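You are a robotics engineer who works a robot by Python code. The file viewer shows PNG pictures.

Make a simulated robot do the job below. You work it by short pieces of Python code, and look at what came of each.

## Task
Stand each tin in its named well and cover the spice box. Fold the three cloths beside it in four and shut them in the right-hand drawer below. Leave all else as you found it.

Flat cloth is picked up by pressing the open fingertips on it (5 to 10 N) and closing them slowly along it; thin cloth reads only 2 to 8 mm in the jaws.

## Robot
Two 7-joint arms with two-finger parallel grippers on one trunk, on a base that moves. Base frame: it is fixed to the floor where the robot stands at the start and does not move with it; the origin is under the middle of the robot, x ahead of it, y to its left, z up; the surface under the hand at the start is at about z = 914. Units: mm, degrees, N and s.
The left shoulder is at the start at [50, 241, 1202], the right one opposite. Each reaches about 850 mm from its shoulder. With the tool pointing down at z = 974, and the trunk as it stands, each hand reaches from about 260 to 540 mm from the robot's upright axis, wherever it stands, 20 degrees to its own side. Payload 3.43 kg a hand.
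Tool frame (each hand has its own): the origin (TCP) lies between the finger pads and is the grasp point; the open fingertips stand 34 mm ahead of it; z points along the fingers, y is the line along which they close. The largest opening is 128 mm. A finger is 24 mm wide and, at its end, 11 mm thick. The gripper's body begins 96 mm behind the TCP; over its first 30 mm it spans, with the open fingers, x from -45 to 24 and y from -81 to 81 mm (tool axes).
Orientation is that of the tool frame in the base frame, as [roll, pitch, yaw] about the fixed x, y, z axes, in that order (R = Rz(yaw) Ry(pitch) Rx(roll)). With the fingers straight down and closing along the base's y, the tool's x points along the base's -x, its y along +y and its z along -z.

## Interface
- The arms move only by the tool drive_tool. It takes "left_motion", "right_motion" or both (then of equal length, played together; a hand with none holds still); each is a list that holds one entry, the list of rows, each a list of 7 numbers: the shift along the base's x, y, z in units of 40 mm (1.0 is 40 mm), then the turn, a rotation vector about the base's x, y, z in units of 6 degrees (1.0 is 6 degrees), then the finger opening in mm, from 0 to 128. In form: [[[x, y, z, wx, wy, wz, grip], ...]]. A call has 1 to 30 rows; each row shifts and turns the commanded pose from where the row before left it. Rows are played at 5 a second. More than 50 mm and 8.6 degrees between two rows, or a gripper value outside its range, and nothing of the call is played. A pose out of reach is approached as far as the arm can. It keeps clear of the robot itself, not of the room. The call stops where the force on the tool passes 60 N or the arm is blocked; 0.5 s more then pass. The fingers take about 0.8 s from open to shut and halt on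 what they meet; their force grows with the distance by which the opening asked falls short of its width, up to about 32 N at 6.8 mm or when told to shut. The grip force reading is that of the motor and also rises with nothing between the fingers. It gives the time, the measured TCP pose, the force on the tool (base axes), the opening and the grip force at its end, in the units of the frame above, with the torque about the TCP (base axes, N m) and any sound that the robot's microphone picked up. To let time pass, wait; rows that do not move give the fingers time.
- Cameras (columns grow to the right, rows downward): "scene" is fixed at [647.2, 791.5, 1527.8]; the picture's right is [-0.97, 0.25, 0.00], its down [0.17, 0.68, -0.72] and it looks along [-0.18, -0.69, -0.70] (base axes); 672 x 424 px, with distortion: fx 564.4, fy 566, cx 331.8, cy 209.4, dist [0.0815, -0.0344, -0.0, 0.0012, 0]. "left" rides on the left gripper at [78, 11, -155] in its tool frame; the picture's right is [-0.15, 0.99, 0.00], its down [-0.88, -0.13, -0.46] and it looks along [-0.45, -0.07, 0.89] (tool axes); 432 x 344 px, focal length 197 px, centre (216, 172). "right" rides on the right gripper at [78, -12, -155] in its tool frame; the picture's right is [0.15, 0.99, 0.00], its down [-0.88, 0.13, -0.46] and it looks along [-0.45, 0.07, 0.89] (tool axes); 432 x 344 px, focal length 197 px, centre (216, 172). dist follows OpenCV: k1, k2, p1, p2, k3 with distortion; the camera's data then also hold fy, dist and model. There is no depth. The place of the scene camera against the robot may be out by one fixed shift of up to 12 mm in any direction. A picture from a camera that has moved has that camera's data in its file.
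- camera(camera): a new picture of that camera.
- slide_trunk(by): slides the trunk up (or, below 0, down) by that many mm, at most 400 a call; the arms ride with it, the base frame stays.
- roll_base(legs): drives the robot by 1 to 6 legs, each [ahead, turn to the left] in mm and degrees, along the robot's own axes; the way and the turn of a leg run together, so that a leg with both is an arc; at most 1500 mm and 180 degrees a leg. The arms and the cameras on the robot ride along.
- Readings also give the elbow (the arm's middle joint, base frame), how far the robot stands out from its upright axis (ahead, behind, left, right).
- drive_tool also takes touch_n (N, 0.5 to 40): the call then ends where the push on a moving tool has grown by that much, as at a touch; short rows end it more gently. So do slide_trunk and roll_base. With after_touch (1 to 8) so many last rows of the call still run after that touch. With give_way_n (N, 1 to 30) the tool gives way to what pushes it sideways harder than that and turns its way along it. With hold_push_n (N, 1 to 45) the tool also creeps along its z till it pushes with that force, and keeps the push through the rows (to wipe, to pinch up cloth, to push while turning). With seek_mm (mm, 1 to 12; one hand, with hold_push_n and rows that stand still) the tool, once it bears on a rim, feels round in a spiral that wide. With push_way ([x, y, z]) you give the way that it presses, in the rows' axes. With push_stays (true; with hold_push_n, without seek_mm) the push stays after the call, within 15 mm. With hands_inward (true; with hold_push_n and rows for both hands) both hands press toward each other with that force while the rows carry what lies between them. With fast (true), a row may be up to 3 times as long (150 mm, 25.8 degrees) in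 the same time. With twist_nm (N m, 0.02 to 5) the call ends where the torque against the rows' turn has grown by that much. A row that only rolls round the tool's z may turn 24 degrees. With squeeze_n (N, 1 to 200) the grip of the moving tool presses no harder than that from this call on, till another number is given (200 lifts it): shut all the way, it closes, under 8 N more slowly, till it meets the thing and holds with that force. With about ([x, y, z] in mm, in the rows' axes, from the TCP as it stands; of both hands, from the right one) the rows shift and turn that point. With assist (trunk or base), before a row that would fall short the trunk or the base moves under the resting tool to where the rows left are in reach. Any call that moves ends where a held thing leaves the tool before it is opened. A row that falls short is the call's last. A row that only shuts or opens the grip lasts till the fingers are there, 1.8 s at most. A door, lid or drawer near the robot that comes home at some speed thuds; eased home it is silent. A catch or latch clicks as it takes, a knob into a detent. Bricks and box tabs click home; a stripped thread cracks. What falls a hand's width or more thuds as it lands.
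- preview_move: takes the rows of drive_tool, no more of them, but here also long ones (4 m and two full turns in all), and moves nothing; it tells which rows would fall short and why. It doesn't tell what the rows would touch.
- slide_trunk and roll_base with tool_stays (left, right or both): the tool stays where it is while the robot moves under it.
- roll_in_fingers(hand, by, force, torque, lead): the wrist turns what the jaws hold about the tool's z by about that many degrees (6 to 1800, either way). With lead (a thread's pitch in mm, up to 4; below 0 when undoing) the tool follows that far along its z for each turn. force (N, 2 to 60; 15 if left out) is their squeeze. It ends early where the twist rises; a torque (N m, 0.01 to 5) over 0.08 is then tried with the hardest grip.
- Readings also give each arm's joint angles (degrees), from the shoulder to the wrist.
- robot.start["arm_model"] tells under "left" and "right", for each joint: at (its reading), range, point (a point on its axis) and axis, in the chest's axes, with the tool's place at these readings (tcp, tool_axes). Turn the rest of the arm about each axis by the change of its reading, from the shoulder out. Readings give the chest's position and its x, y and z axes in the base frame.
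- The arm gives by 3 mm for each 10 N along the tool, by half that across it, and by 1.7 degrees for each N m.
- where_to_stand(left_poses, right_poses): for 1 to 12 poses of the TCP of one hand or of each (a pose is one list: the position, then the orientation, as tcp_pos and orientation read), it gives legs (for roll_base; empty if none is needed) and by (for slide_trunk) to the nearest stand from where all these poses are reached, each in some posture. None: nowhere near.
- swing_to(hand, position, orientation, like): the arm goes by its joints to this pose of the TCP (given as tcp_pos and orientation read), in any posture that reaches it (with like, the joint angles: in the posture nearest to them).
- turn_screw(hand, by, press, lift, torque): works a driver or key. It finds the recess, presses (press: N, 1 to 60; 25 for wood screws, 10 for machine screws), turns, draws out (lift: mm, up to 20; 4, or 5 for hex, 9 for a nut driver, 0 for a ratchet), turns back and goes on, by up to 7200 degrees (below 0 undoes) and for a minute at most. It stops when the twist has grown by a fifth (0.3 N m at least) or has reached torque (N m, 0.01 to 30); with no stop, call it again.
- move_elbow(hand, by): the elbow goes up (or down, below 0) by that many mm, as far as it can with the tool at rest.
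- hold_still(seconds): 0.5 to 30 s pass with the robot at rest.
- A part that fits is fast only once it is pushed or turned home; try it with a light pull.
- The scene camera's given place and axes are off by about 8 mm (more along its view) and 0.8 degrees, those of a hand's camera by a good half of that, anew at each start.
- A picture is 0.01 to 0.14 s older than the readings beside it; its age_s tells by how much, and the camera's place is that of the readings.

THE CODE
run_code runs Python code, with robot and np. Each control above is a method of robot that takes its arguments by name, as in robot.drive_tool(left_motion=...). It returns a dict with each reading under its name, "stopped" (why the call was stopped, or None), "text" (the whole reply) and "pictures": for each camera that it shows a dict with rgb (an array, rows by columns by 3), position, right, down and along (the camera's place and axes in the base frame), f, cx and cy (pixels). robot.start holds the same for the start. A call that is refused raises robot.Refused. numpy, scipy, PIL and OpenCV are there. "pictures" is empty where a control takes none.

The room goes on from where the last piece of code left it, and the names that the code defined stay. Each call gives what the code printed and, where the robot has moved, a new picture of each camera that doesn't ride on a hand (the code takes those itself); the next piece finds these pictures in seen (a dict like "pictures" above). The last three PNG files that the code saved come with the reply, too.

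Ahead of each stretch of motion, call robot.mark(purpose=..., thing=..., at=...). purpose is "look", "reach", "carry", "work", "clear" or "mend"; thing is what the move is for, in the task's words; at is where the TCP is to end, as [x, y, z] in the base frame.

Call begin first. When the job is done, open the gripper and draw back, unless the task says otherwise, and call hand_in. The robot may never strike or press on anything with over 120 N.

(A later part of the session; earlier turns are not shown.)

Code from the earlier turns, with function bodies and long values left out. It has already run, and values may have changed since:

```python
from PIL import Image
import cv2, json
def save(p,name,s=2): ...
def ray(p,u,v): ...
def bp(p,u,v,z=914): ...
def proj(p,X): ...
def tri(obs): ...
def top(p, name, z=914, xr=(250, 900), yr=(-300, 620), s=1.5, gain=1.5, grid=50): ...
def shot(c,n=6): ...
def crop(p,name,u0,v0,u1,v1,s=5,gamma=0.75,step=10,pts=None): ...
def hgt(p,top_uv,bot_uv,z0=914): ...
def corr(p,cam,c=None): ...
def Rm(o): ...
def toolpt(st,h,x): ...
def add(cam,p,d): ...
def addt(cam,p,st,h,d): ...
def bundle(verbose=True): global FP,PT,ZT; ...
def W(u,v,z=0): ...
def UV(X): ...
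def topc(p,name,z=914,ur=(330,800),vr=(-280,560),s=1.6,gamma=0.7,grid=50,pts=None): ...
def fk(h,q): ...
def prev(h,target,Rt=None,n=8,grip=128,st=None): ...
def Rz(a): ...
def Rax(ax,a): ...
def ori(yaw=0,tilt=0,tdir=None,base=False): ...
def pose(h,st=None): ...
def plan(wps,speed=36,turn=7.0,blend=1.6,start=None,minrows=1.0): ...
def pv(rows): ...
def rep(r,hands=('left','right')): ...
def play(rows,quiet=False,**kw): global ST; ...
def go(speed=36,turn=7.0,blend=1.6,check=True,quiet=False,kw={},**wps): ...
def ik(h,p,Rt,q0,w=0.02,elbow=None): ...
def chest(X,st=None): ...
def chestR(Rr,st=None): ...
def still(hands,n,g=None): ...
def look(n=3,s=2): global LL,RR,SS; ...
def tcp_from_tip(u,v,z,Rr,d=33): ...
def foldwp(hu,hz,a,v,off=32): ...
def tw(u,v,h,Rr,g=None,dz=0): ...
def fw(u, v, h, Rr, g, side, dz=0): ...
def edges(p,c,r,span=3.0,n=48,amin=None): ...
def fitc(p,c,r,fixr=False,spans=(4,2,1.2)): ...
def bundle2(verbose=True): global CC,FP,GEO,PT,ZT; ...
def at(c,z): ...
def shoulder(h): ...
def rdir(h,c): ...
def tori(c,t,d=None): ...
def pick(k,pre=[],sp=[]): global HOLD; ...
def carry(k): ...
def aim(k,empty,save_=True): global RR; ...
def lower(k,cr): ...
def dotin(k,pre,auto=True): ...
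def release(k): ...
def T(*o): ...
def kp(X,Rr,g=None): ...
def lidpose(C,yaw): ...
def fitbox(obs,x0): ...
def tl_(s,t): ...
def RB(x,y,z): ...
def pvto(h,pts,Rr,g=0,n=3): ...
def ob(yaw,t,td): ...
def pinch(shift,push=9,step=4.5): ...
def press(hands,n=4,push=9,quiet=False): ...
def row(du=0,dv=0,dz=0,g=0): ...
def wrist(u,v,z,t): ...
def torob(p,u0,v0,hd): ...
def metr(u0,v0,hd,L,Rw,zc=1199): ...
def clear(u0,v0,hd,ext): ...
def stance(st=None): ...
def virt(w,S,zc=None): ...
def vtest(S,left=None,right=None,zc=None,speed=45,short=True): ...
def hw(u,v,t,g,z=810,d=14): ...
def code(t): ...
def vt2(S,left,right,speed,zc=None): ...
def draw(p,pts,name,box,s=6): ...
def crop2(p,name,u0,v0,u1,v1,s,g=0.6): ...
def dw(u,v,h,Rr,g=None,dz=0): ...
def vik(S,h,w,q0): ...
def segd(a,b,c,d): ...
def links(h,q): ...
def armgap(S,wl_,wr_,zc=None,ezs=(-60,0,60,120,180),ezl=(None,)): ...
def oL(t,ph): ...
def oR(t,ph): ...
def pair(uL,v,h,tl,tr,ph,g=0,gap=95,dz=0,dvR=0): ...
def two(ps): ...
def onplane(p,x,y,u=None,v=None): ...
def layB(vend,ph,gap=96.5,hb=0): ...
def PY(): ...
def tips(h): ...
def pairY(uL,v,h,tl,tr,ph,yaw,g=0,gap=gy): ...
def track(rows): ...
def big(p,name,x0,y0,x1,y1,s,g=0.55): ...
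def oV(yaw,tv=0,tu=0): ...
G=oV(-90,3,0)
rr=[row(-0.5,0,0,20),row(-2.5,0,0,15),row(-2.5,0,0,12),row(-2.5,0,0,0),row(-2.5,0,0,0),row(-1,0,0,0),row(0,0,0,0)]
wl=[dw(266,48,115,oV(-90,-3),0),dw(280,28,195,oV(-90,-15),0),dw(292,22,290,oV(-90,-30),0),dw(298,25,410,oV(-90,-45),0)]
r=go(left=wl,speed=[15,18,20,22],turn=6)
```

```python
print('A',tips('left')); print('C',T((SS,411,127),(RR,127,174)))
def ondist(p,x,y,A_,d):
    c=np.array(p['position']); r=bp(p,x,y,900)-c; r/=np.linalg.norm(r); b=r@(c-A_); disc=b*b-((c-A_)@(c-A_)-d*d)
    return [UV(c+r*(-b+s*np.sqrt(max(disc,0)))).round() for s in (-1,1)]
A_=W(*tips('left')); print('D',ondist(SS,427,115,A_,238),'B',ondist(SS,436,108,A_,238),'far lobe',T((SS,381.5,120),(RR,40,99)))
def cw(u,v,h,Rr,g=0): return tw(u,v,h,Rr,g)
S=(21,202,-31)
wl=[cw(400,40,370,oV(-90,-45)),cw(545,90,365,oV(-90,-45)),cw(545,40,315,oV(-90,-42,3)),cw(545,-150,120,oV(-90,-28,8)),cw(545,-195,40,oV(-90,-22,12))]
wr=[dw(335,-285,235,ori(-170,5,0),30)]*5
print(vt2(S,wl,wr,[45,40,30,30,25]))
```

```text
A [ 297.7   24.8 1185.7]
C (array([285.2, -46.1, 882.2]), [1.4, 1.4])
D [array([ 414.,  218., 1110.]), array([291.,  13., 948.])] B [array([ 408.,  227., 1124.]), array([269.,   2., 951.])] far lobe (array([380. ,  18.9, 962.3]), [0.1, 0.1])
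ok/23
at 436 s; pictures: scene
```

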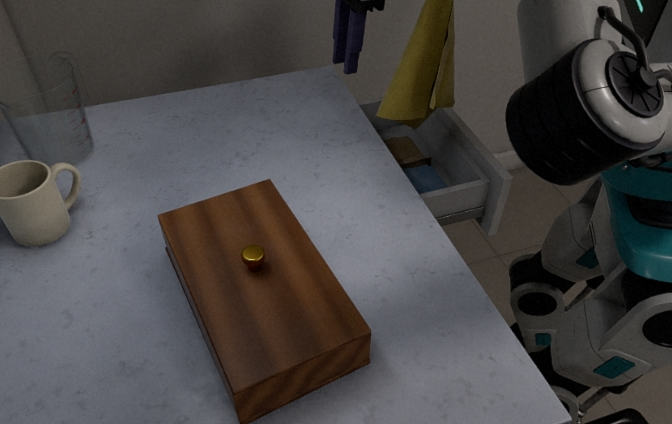

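```python
r=go(left=[cw(320,90,330,oV(-90,-45)),cw(400,165,335,oV(-90,-45))],right=[dw(340,-200,232,ori(-170,5,0),30),dw(280,-250,235,ori(-170,5,0),30)],speed=24,blend=4,turn=6)
ST=robot.roll_base(legs=[[62,0]]); rep(ST); print(stance())
r=go(left=[cw(542,165,322,oV(-90,-45))],speed=14,blend=5)
ST=robot.hold_still(seconds=1.0)
look(1)
crop2(SS,'a.png',200,0,440,260,4,0.7)
```

```text
t=439.6 stopped: None base [-55.4, 231.1, -25.3] chest z 1203.1
  left uvz [ 400.5  187.7 1271.8] ori [179.8, 45.0, 94.8] F [1.4, 0.5, 0.4] w 2.0 gf 5.1 q [102, 66, -55, 115, 118, -83, 1]
  right uvz [ 277.3 -249.5 1044.1] ori [179.3, -4.8, 15.1] F [1.3, 1.6, 0.4] w 30.8 gf 0.0 q [112, 48, -107, 92, -76, 84, 2]
  >> ["left joints allow a turn about the tool's z of: [180.0, -170.0]", "right joints allow a turn about the tool's z of: [170.0, -170.0]", 'stops so far: 1']
t=440.9 stopped: None base [-0.7, 206.0, -25.3] chest z 1203.0
  left uvz [ 452.6  156.2 1271.6] ori [179.8, 44.9, 94.7] F [2.1, 0.9, -0.3] w 2.0 gf 4.4 q [102, 66, -55, 115, 118, -83, 1]
  right uvz [ 328.4 -281.  1043.5] ori [179.1, -4.9, 15.0] F [0.6, 0.0, -0.1] w 30.8 gf 0.1 q [112, 48, -107, 92, -77, 84, 2]
  >> ['stops so far: 1']
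(17.36422719395357, 205.26805307684086, -30.330000000000002)
t=443.8 stopped: None base [-0.4, 205.8, -25.3] chest z 1203.1
  left uvz [ 542.   188.6 1259.1] ori [179.7, 45.0, 94.7] F [1.4, 0.0, -0.7] w 2.0 gf 4.9 q [97, 67, -55, 100, 117, -87, -17]
  >> ["left joints allow a turn about the tool's z of: [160.0, -190.0]", 'stops so far: 1']
at 445 s; pictures: scene, hands.png, a.png
```

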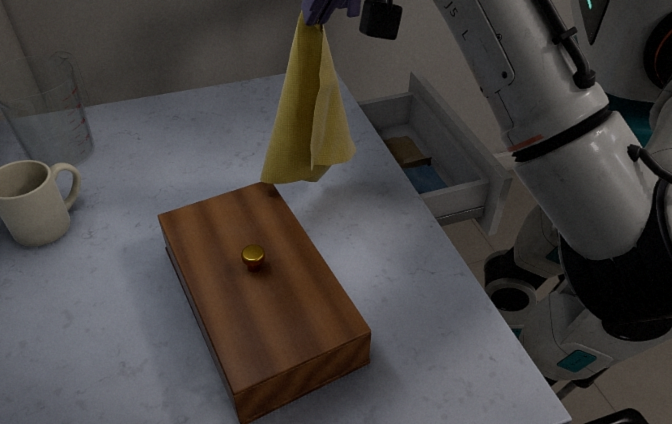

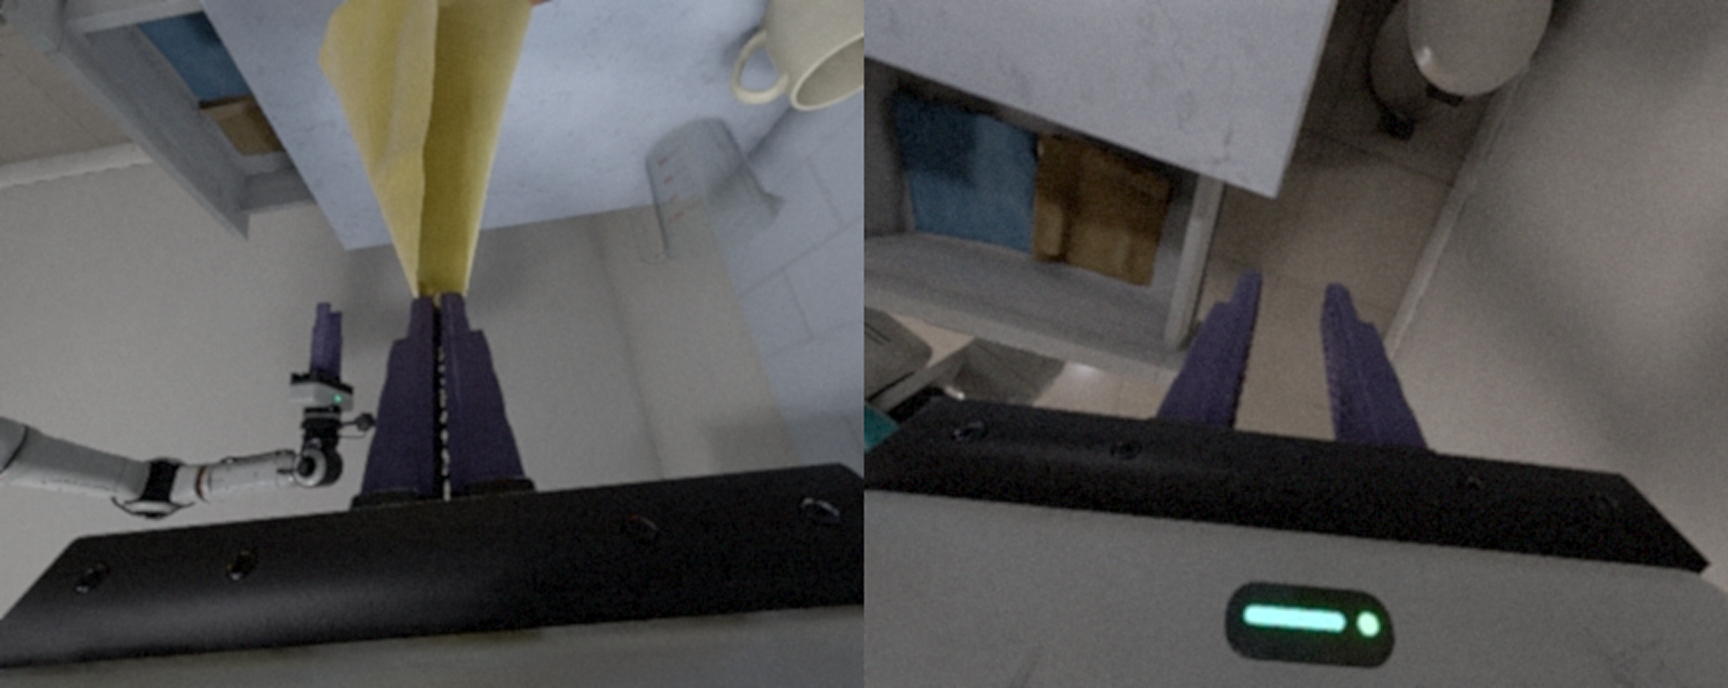

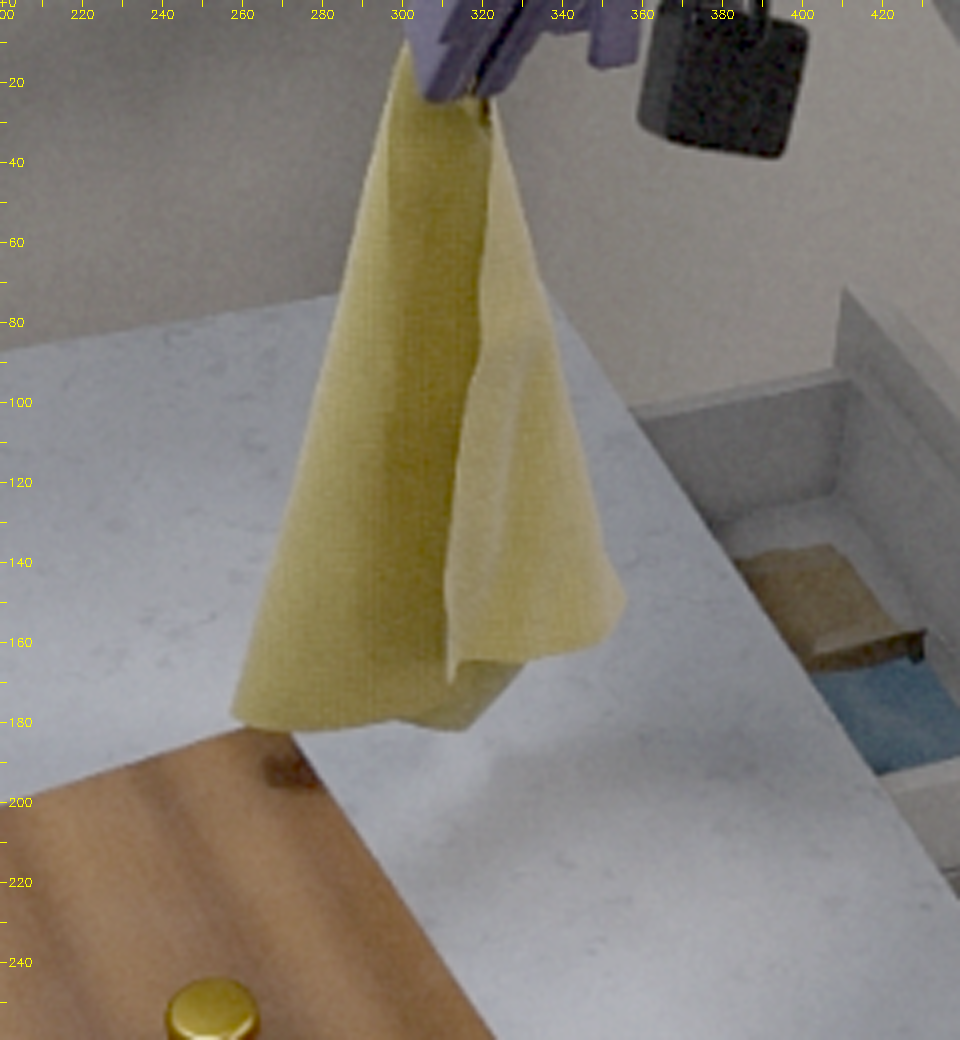

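```python
import inspect
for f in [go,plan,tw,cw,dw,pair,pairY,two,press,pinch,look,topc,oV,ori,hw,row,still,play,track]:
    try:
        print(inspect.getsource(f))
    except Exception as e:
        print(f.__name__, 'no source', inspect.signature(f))
look(0)
print(tips('left'),tips('right'),stance())
```

```text
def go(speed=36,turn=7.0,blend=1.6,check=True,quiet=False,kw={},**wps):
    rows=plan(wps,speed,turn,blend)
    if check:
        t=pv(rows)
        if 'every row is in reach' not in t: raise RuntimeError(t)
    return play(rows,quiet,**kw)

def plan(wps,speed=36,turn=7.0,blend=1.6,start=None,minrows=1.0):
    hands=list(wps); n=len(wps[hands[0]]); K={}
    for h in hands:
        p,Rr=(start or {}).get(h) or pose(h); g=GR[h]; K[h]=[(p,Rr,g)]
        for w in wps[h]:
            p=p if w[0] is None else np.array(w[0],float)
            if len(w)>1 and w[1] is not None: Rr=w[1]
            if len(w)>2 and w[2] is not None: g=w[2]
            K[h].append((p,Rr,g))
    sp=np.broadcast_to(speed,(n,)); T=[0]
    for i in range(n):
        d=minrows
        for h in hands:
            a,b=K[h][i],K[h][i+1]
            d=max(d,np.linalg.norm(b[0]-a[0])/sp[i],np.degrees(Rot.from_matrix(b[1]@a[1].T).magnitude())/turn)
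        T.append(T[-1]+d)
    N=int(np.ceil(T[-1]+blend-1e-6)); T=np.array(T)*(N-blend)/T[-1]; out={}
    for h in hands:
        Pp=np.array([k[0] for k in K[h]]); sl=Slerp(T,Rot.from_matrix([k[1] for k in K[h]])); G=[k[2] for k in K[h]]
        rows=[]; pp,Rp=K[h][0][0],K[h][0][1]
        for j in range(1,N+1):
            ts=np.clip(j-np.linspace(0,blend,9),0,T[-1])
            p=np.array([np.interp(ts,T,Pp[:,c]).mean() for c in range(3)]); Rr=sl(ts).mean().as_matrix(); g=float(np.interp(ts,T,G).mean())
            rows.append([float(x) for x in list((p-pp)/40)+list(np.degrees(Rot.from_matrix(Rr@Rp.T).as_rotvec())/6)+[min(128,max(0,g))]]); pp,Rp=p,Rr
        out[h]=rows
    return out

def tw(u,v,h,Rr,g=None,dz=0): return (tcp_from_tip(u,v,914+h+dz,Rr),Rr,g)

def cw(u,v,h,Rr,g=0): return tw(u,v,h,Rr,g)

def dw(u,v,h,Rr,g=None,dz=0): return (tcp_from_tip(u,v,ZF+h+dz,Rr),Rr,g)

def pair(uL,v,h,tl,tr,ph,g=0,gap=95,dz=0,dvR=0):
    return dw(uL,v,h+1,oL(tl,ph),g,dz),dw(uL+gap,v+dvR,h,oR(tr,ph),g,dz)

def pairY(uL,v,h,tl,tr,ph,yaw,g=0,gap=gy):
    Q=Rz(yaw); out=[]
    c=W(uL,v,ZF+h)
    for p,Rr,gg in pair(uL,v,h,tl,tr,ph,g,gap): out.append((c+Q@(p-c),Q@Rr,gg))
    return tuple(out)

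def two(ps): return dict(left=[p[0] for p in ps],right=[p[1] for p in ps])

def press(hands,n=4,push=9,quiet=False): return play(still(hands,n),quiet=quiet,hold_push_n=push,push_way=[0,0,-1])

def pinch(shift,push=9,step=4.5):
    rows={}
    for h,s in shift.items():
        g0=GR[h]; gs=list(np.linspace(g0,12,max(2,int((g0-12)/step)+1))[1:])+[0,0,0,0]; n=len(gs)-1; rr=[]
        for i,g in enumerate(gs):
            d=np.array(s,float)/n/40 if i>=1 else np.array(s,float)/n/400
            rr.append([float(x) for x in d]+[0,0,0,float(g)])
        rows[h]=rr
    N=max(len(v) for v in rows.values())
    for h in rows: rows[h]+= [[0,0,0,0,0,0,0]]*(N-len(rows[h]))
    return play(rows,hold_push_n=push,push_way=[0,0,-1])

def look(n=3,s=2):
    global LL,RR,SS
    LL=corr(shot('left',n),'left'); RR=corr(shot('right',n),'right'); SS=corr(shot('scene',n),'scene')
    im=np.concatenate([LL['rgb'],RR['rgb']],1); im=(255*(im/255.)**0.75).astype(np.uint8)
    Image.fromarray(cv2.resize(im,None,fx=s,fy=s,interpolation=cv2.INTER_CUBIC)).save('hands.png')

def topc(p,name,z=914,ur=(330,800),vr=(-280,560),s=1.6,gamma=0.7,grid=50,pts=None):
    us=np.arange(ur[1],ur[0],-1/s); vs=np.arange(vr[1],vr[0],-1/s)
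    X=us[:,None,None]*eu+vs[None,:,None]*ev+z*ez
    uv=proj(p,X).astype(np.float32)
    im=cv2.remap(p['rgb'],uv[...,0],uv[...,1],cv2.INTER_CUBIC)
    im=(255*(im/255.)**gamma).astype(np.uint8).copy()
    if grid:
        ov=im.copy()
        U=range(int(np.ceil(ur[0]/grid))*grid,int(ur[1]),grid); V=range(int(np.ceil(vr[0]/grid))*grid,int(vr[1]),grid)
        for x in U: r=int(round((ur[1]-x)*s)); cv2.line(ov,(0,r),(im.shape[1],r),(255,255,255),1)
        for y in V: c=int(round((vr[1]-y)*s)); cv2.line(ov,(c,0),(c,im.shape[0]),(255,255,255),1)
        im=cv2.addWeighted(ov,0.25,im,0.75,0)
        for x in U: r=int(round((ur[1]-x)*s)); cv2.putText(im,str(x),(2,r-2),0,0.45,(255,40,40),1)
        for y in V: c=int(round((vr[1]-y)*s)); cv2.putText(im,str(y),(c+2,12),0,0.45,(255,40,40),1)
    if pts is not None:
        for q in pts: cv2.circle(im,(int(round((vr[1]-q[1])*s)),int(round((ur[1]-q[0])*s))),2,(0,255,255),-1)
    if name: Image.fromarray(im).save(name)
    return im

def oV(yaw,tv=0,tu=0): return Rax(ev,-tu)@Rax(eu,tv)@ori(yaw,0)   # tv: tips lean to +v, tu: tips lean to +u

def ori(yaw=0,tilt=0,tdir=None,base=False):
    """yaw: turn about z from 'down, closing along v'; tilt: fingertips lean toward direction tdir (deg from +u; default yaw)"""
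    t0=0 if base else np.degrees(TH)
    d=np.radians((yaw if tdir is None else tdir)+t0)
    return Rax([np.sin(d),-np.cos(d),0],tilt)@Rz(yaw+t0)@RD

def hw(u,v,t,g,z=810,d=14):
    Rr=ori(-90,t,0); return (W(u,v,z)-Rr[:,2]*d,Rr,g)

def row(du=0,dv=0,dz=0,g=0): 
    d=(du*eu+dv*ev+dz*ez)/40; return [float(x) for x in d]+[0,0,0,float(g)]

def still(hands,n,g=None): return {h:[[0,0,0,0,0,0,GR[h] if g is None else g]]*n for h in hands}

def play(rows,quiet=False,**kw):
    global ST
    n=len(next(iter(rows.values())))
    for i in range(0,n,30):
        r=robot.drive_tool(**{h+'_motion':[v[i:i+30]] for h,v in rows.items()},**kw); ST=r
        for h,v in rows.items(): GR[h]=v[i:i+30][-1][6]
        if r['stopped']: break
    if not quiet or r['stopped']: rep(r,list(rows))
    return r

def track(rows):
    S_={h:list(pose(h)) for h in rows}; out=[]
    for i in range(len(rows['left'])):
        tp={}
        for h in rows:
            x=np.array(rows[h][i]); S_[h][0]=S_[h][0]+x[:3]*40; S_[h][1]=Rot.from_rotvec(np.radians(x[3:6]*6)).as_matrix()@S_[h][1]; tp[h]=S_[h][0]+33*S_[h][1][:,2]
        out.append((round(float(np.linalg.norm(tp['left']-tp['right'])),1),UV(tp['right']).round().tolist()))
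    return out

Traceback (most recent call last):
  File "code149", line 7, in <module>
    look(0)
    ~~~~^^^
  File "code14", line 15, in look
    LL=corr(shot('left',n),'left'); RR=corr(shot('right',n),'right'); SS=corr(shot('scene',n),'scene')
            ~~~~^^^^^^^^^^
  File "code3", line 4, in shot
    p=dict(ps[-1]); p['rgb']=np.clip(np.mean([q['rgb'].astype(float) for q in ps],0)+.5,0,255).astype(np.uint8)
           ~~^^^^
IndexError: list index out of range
at 445 s; pictures: none, as the robot has not moved
```

```python
look(3)
print(tips('left'),tips('right'),stance())
Image.fromarray(cv2.resize(SS['rgb'],None,fx=2,fy=2,interpolation=cv2.INTER_CUBIC)).save('scene.png')
```

```text
[ 541.9  165.4 1235.9] [ 331.4 -280.9 1010.9] (17.65430413831271, 205.14213498302087, -30.330000000000002)
at 449 s; pictures: hands.png, scene.png
```

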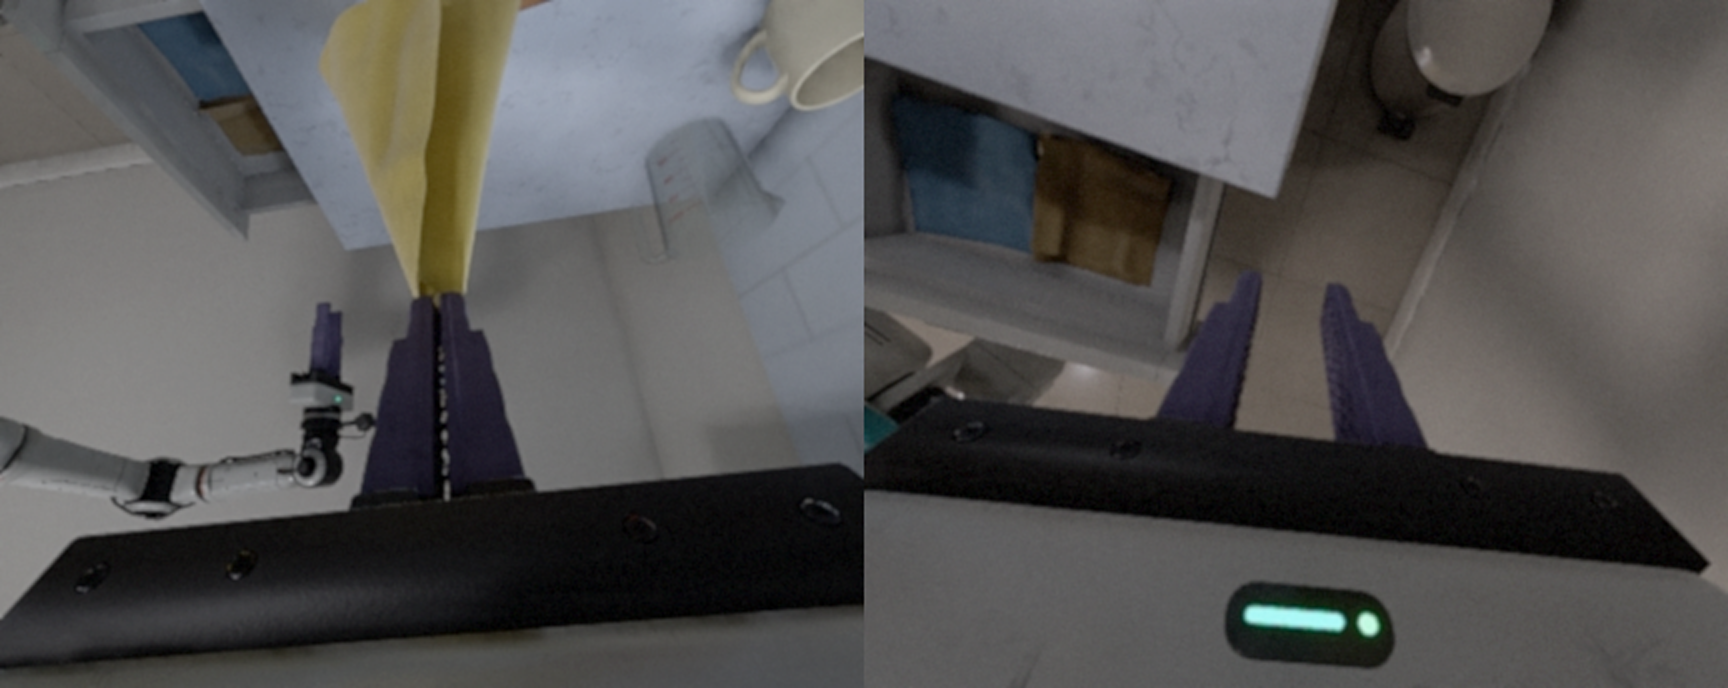

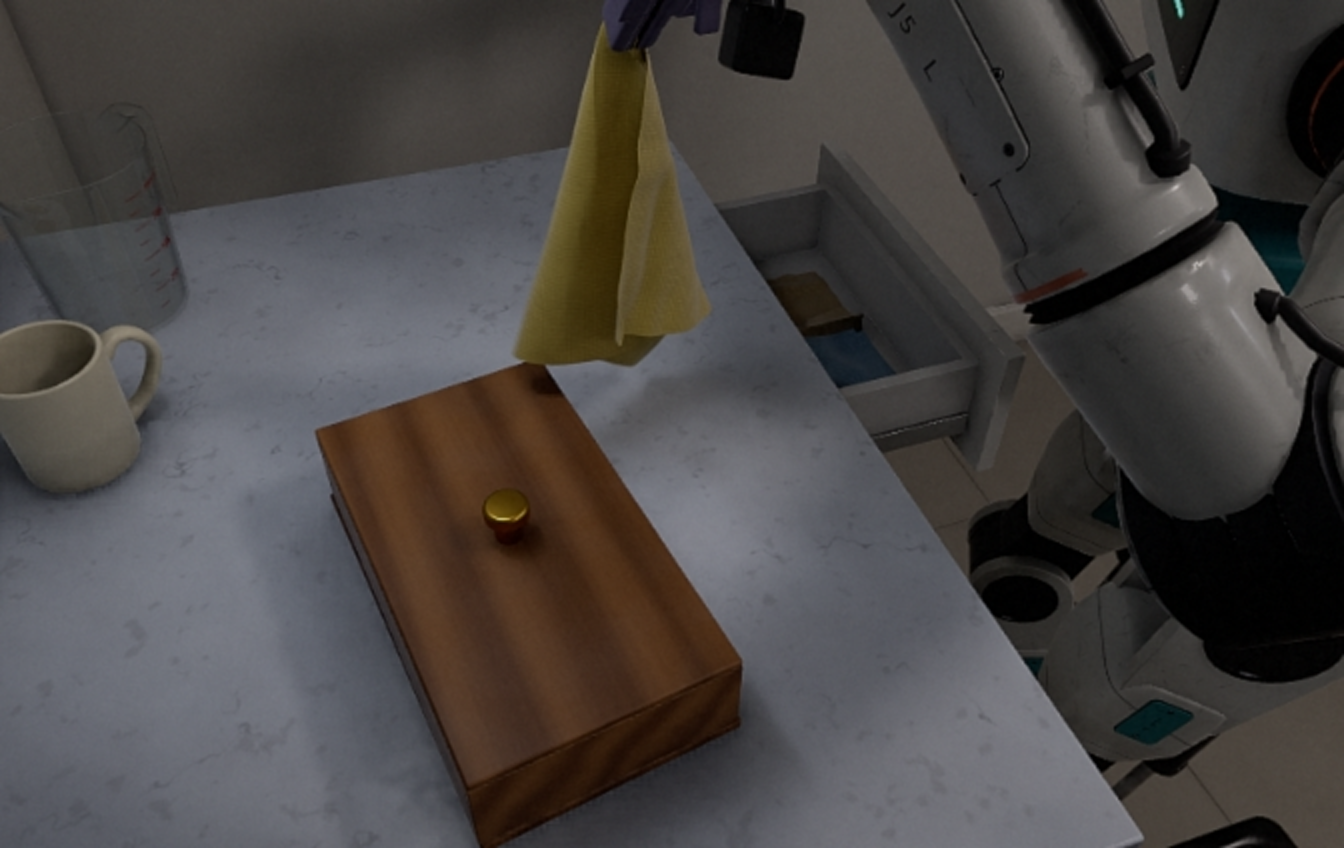

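```python
robot.mark(purpose="mend",thing="yellow cloth",at=cw(545,-150,120,oV(-90,-28,8))[0].round().tolist())
r=go(left=[cw(542,150,301,oV(-90,-45)),cw(542,40,288,oV(-90,-40,2)),cw(544,-70,215,oV(-90,-33,5))],speed=22)
look(3)
Image.fromarray(cv2.resize(SS['rgb'],None,fx=2,fy=2,interpolation=cv2.INTER_CUBIC)).save('scene.png')
```

```text
t=452.2 stopped: None base [-0.4, 205.9, -25.3] chest z 1202.9
  left uvz [ 541.2  -52.  1156.4] ori [174.1, 33.2, 91.8] F [3.4, 2.2, 0.9] w 2.0 gf 4.8 q [97, 28, -73, 83, 92, -77, -4]
  >> ["left joints allow a turn about the tool's z of: [160.0, -170.0]", 'stops so far: 1']
at 453 s; pictures: scene, hands.png, scene.png
```

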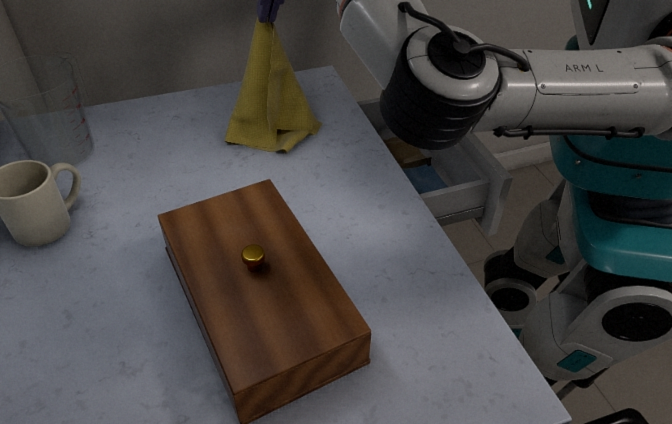

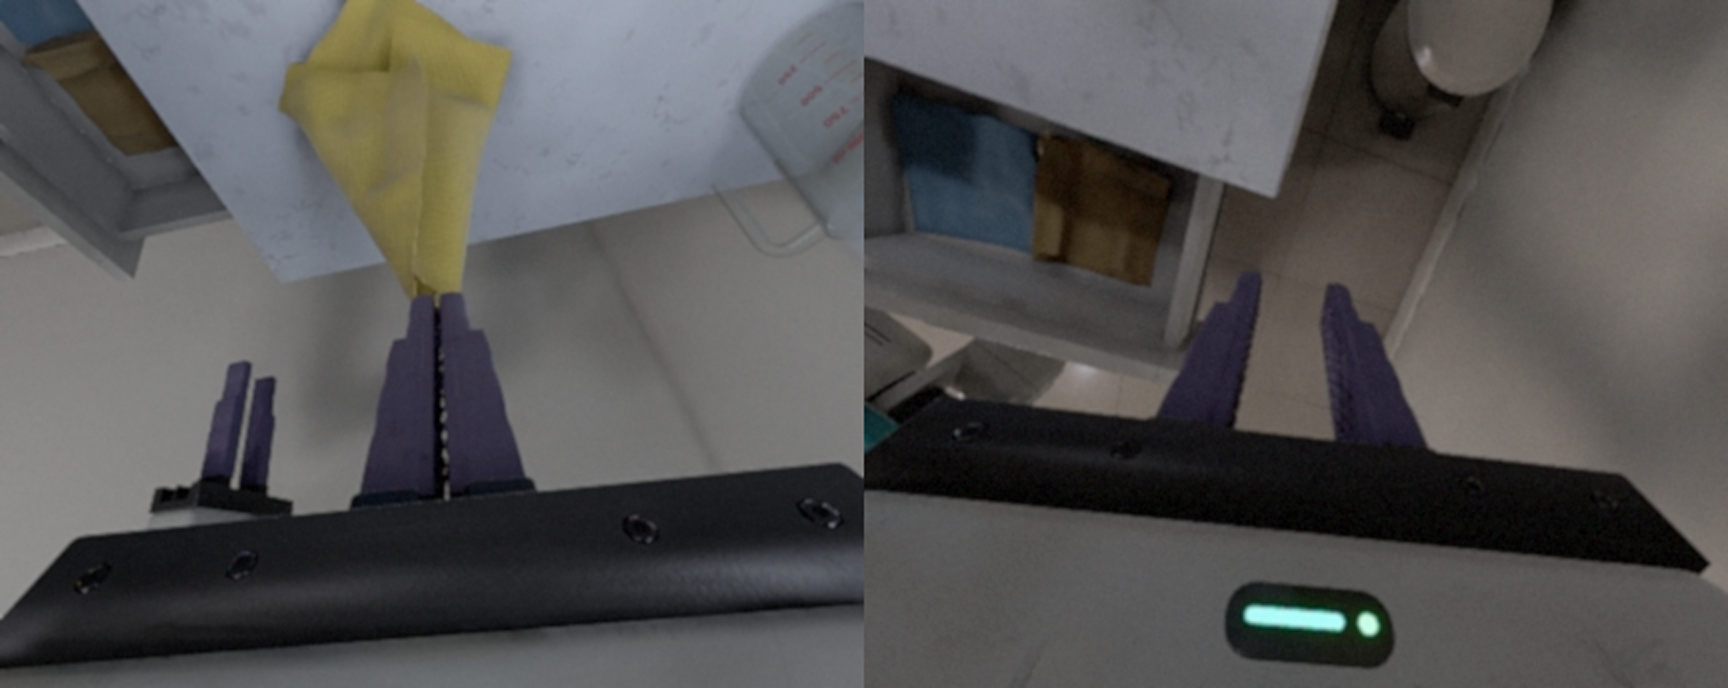

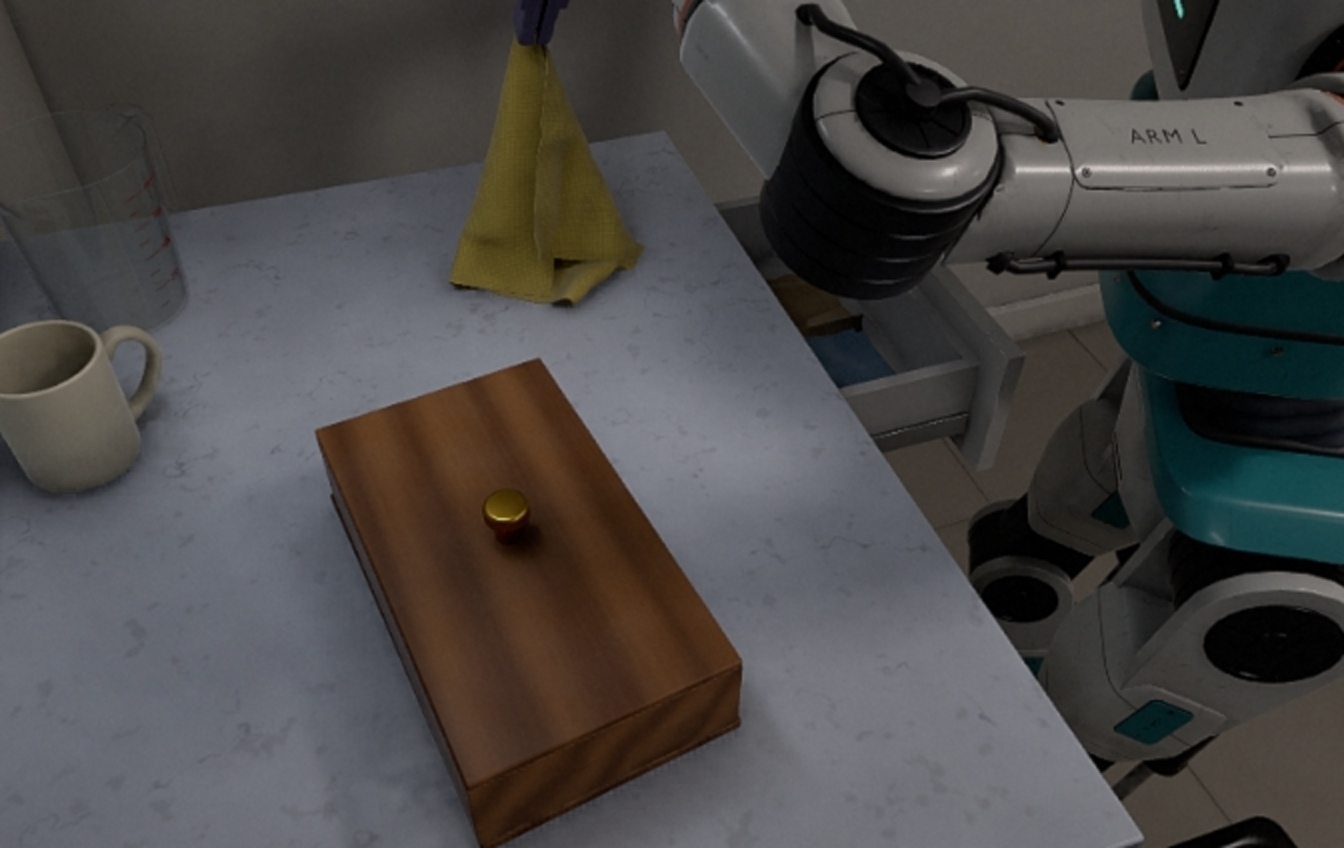

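```python
look(6)
big(LL,'a.png',130,0,270,150,7)
big(SS,'b.png',215,10,335,165,7)
```

```text
at 453 s; pictures: hands.png, a.png, b.png
```

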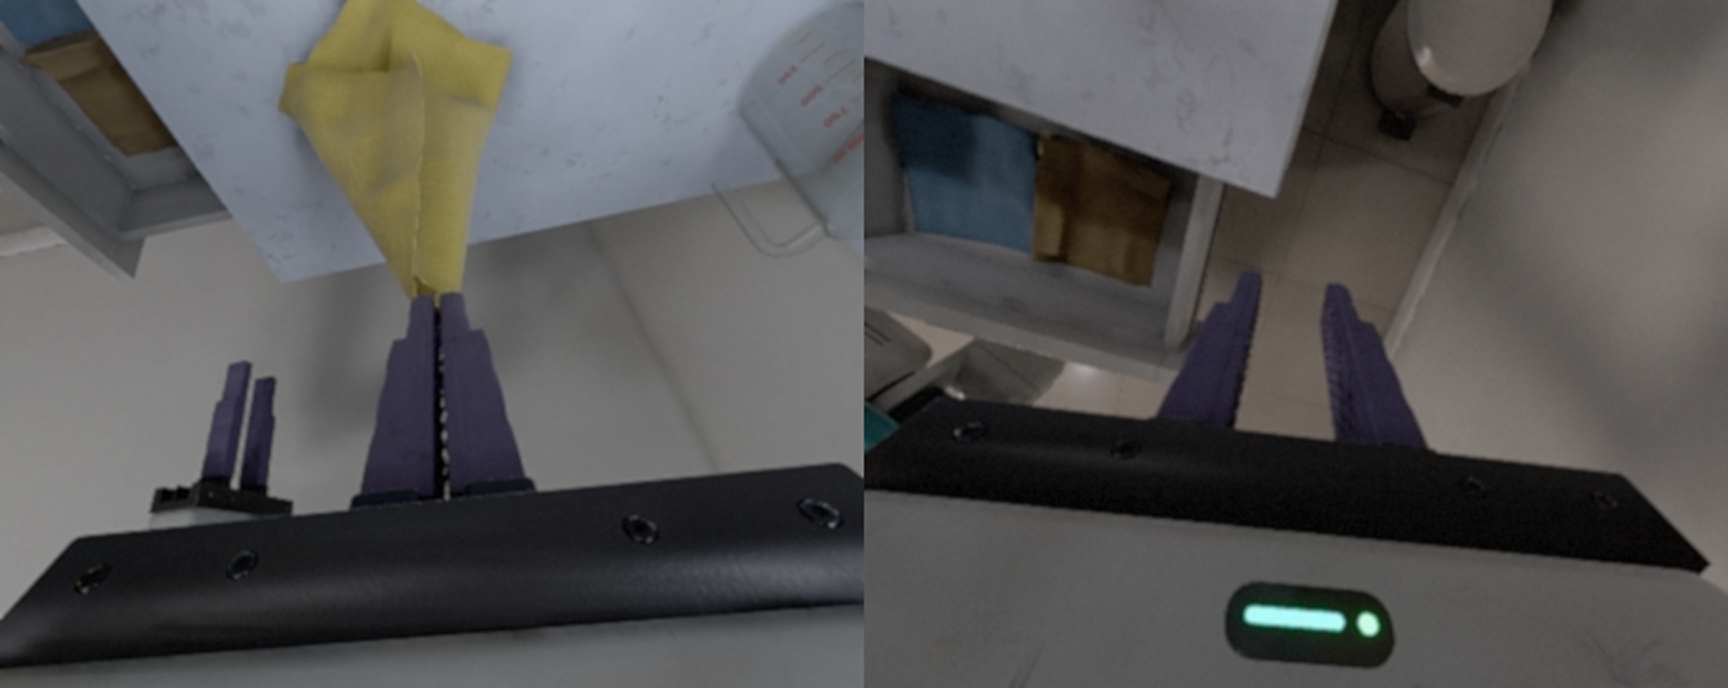

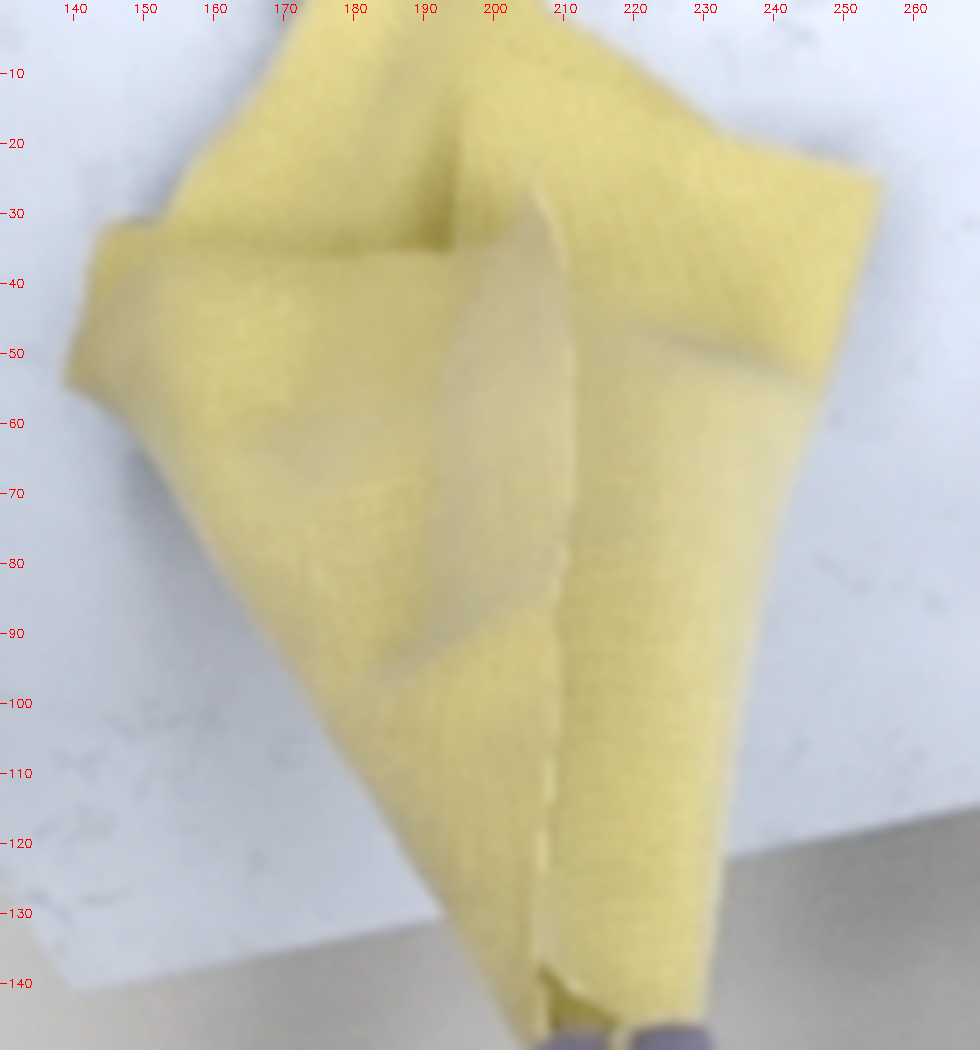

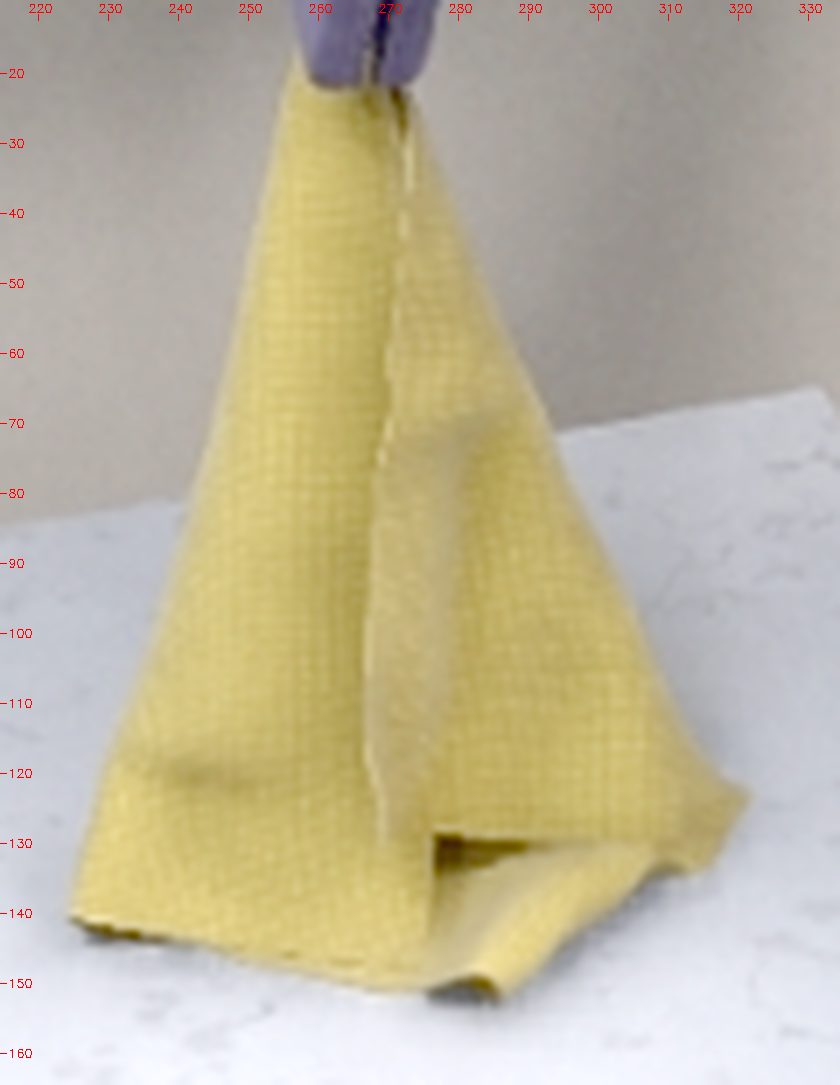

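```python
A=tips('left'); print(A)
for n,a,b in [('D',(205.5,25),(269.5,129)),('F',(256,25),(225,141)),('N',(139,54),(321.5,123.5)),('N2',(144,32),(315,133)),('kink',(184,96),(286,68)),('kinkE',(209,86),(269,73)),('Dbase',(199,35),(277,129))]:
    X,e=T((LL,*a),(SS,*b)); print(n,X.round()-[0,0,914],np.round(e,1), round(np.linalg.norm(X-A)))
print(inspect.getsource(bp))
for b in [(276,146),(286,152),(276,151),(250,146)]:
    print(b,UV(bp(SS,*b,916)).round(), )
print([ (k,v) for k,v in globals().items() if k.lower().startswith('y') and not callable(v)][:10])
```

```text
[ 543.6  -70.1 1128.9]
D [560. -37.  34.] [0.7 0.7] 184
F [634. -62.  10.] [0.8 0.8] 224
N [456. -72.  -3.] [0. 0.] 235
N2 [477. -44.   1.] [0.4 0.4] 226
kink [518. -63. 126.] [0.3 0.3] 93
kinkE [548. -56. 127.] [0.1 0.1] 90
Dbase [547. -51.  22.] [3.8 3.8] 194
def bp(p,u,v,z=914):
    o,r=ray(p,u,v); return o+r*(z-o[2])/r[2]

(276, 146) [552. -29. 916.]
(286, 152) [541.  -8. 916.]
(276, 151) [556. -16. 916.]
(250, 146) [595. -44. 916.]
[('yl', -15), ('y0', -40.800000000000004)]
at 453 s; pictures: none, as the robot has not moved
```

```python
for (u,v,yaw,tv,tu) in [(560,20,55,-10,12),(540,30,55,0,5),(560,20,55,-20,20)]:
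  for tr in [55,65]:
    Lw=[cw(548,-30,300,oV(-50,-25,8)),cw(u,v,340,oV(yaw,tv,tu))]
    Rw=[cw(350,-200,150,ori(-175,25,0),36),cw(u-150,v-10,200,ori(-180,tr,0),44)]
    rows=plan(dict(left=Lw,right=Rw),speed=30)
    print(u,v,yaw,tv,tu,tr,len(rows['left']),pv(rows)[:400])
```

```text
560 20 55 -10 12 55 23 every row is in reach
560 20 55 -10 12 65 23 every row is in reach
540 30 55 0 5 55 23 every row is in reach
540 30 55 0 5 65 23 right hand would fall short: row 19, 20, 21, 22 (row 19: joint 4 at its end (1 is at the shoulder); short by 6.0 mm and 1.0 degrees; the last pose is in reach with the trunk moved by -100.0 mm; with assist the robot looks for a place from which the rows are in reach)
560 20 55 -20 20 55 22 every row is in reach
560 20 55 -20 20 65 22 every row is in reach
at 453 s; pictures: scene
```

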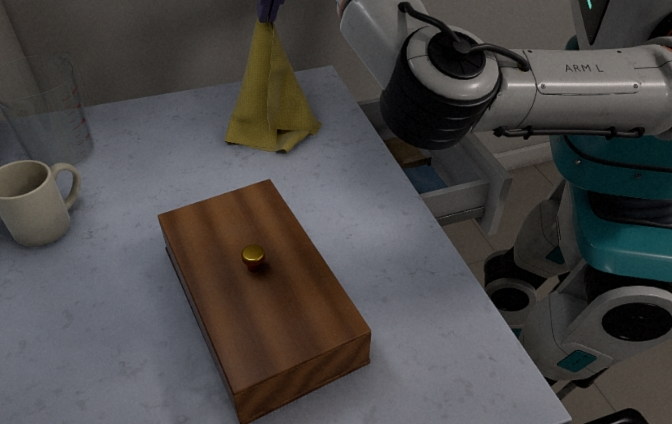

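```python
Lw=[cw(548,-30,305,oV(-55,-25,8)),cw(560,20,340,oV(55,-10,12))]
Rw=[cw(350,-210,150,ori(-175,25,0),36),cw(405,5,200,ori(-180,60,0),44)]
robot.mark(purpose="mend",thing="yellow cloth",at=Rw[-1][0].round().tolist())
r=go(left=Lw,right=Rw,speed=30)
look(4)
big(SS,'b.png',200,0,380,200,5)
```

```text
t=457.9 stopped: None base [-0.4, 205.9, -25.3] chest z 1203.2
  left uvz [ 554.2   25.2 1286.4] ori [-164.3, -1.2, -121.1] F [1.1, -0.5, -1.1] w 1.8 gf 5.4 q [120, 17, -80, 60, 97, -107, 130]
  right uvz [ 376.6    5.8 1130.2] ori [-179.7, -59.9, 5.0] F [-1.7, -1.4, 0.6] w 44.8 gf 0.0 q [112, 30, -97, 141, -136, 74, 95]
  >> ["left joints allow a turn about the tool's z of: [300.0, -40.0]", "right joints allow a turn about the tool's z of: [130.0, -340.0]", 'stops so far: 1']
at 459 s; pictures: scene, hands.png, b.png
```

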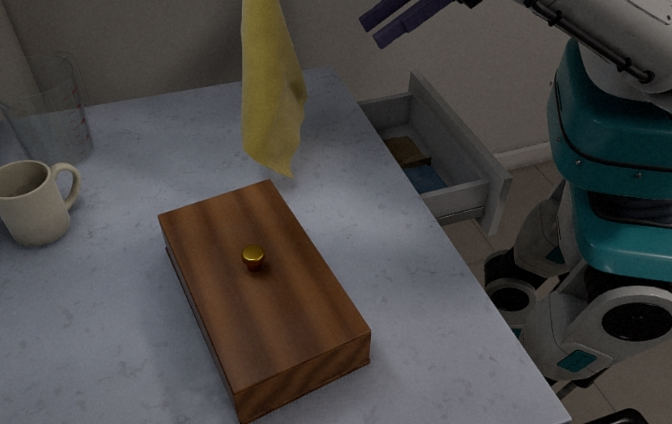

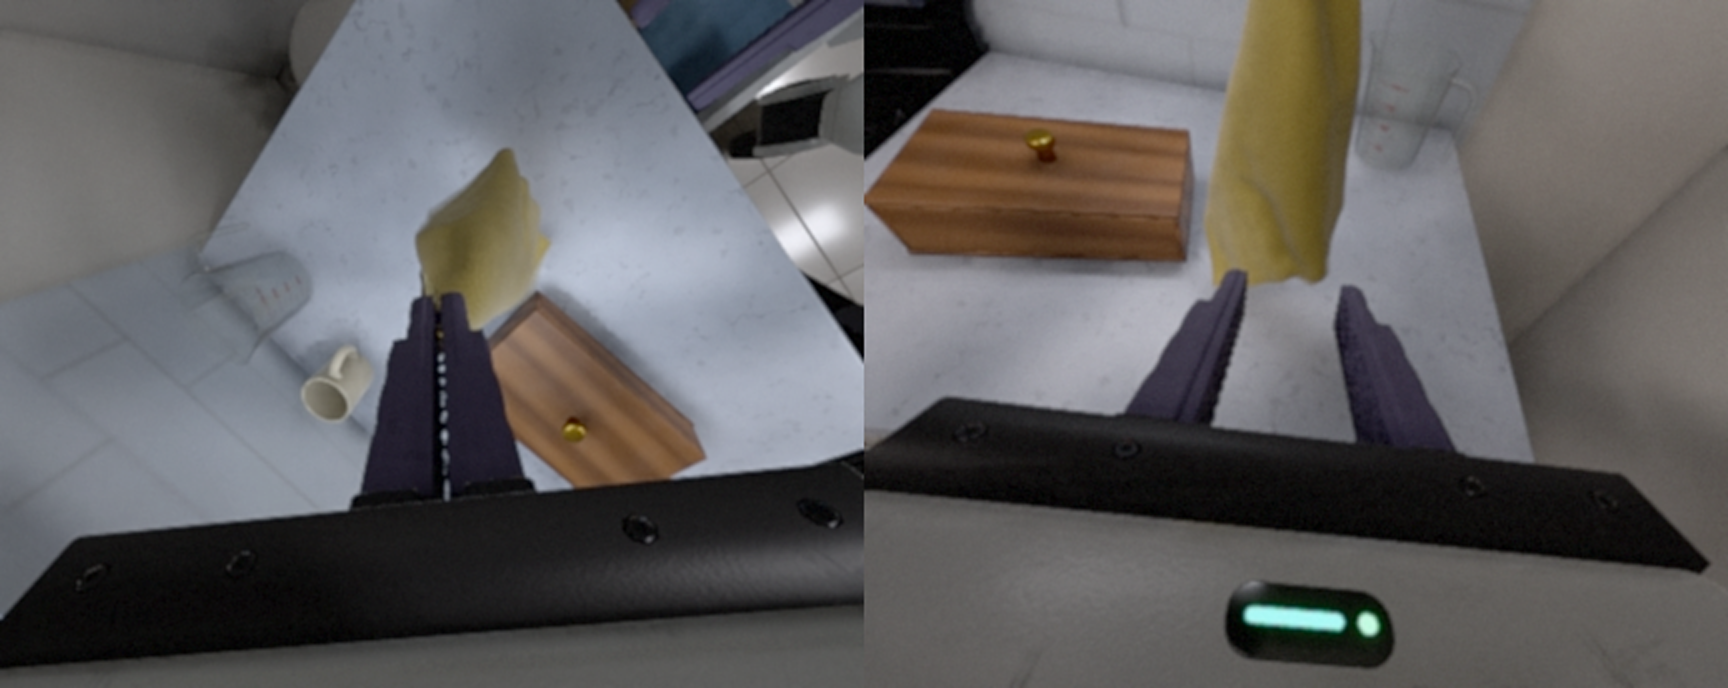

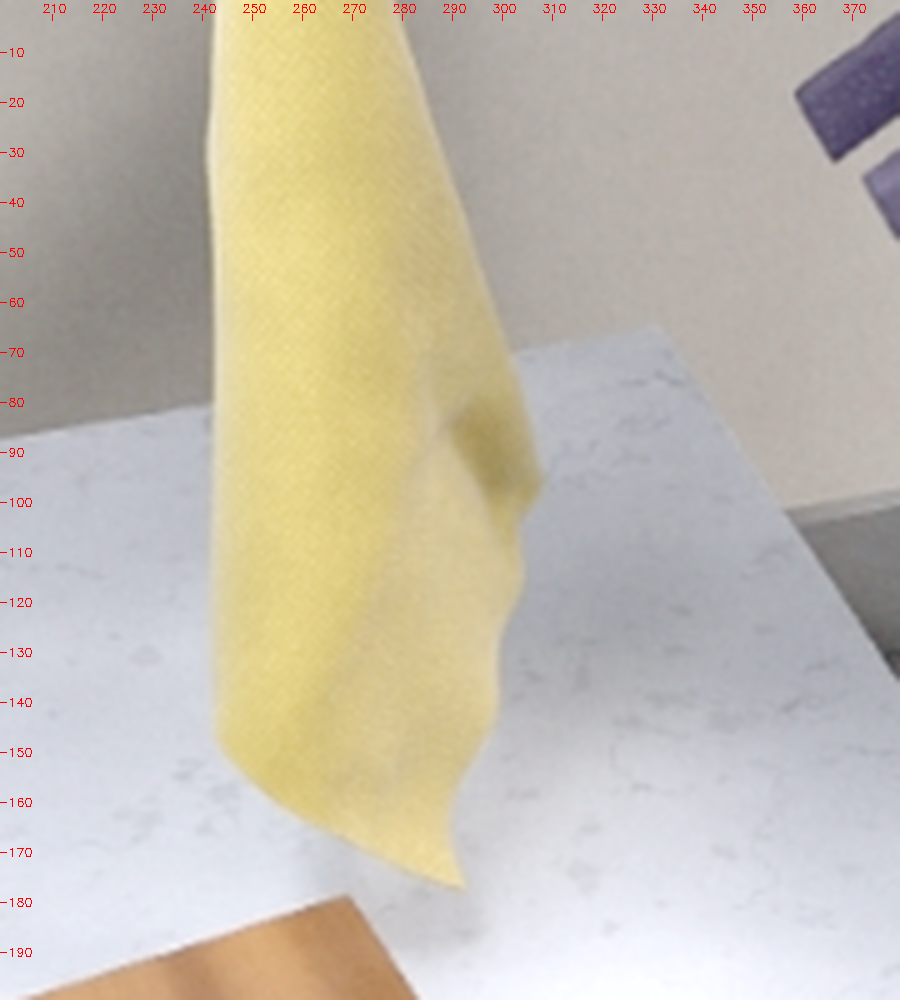

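```python
look(10)
big(LL,'a.png',195,62,290,175,9,g=0.9)
big(RR,'b.png',155,0,265,155,7,g=0.9)
```

```text
at 462 s; pictures: hands.png, a.png, b.png
```

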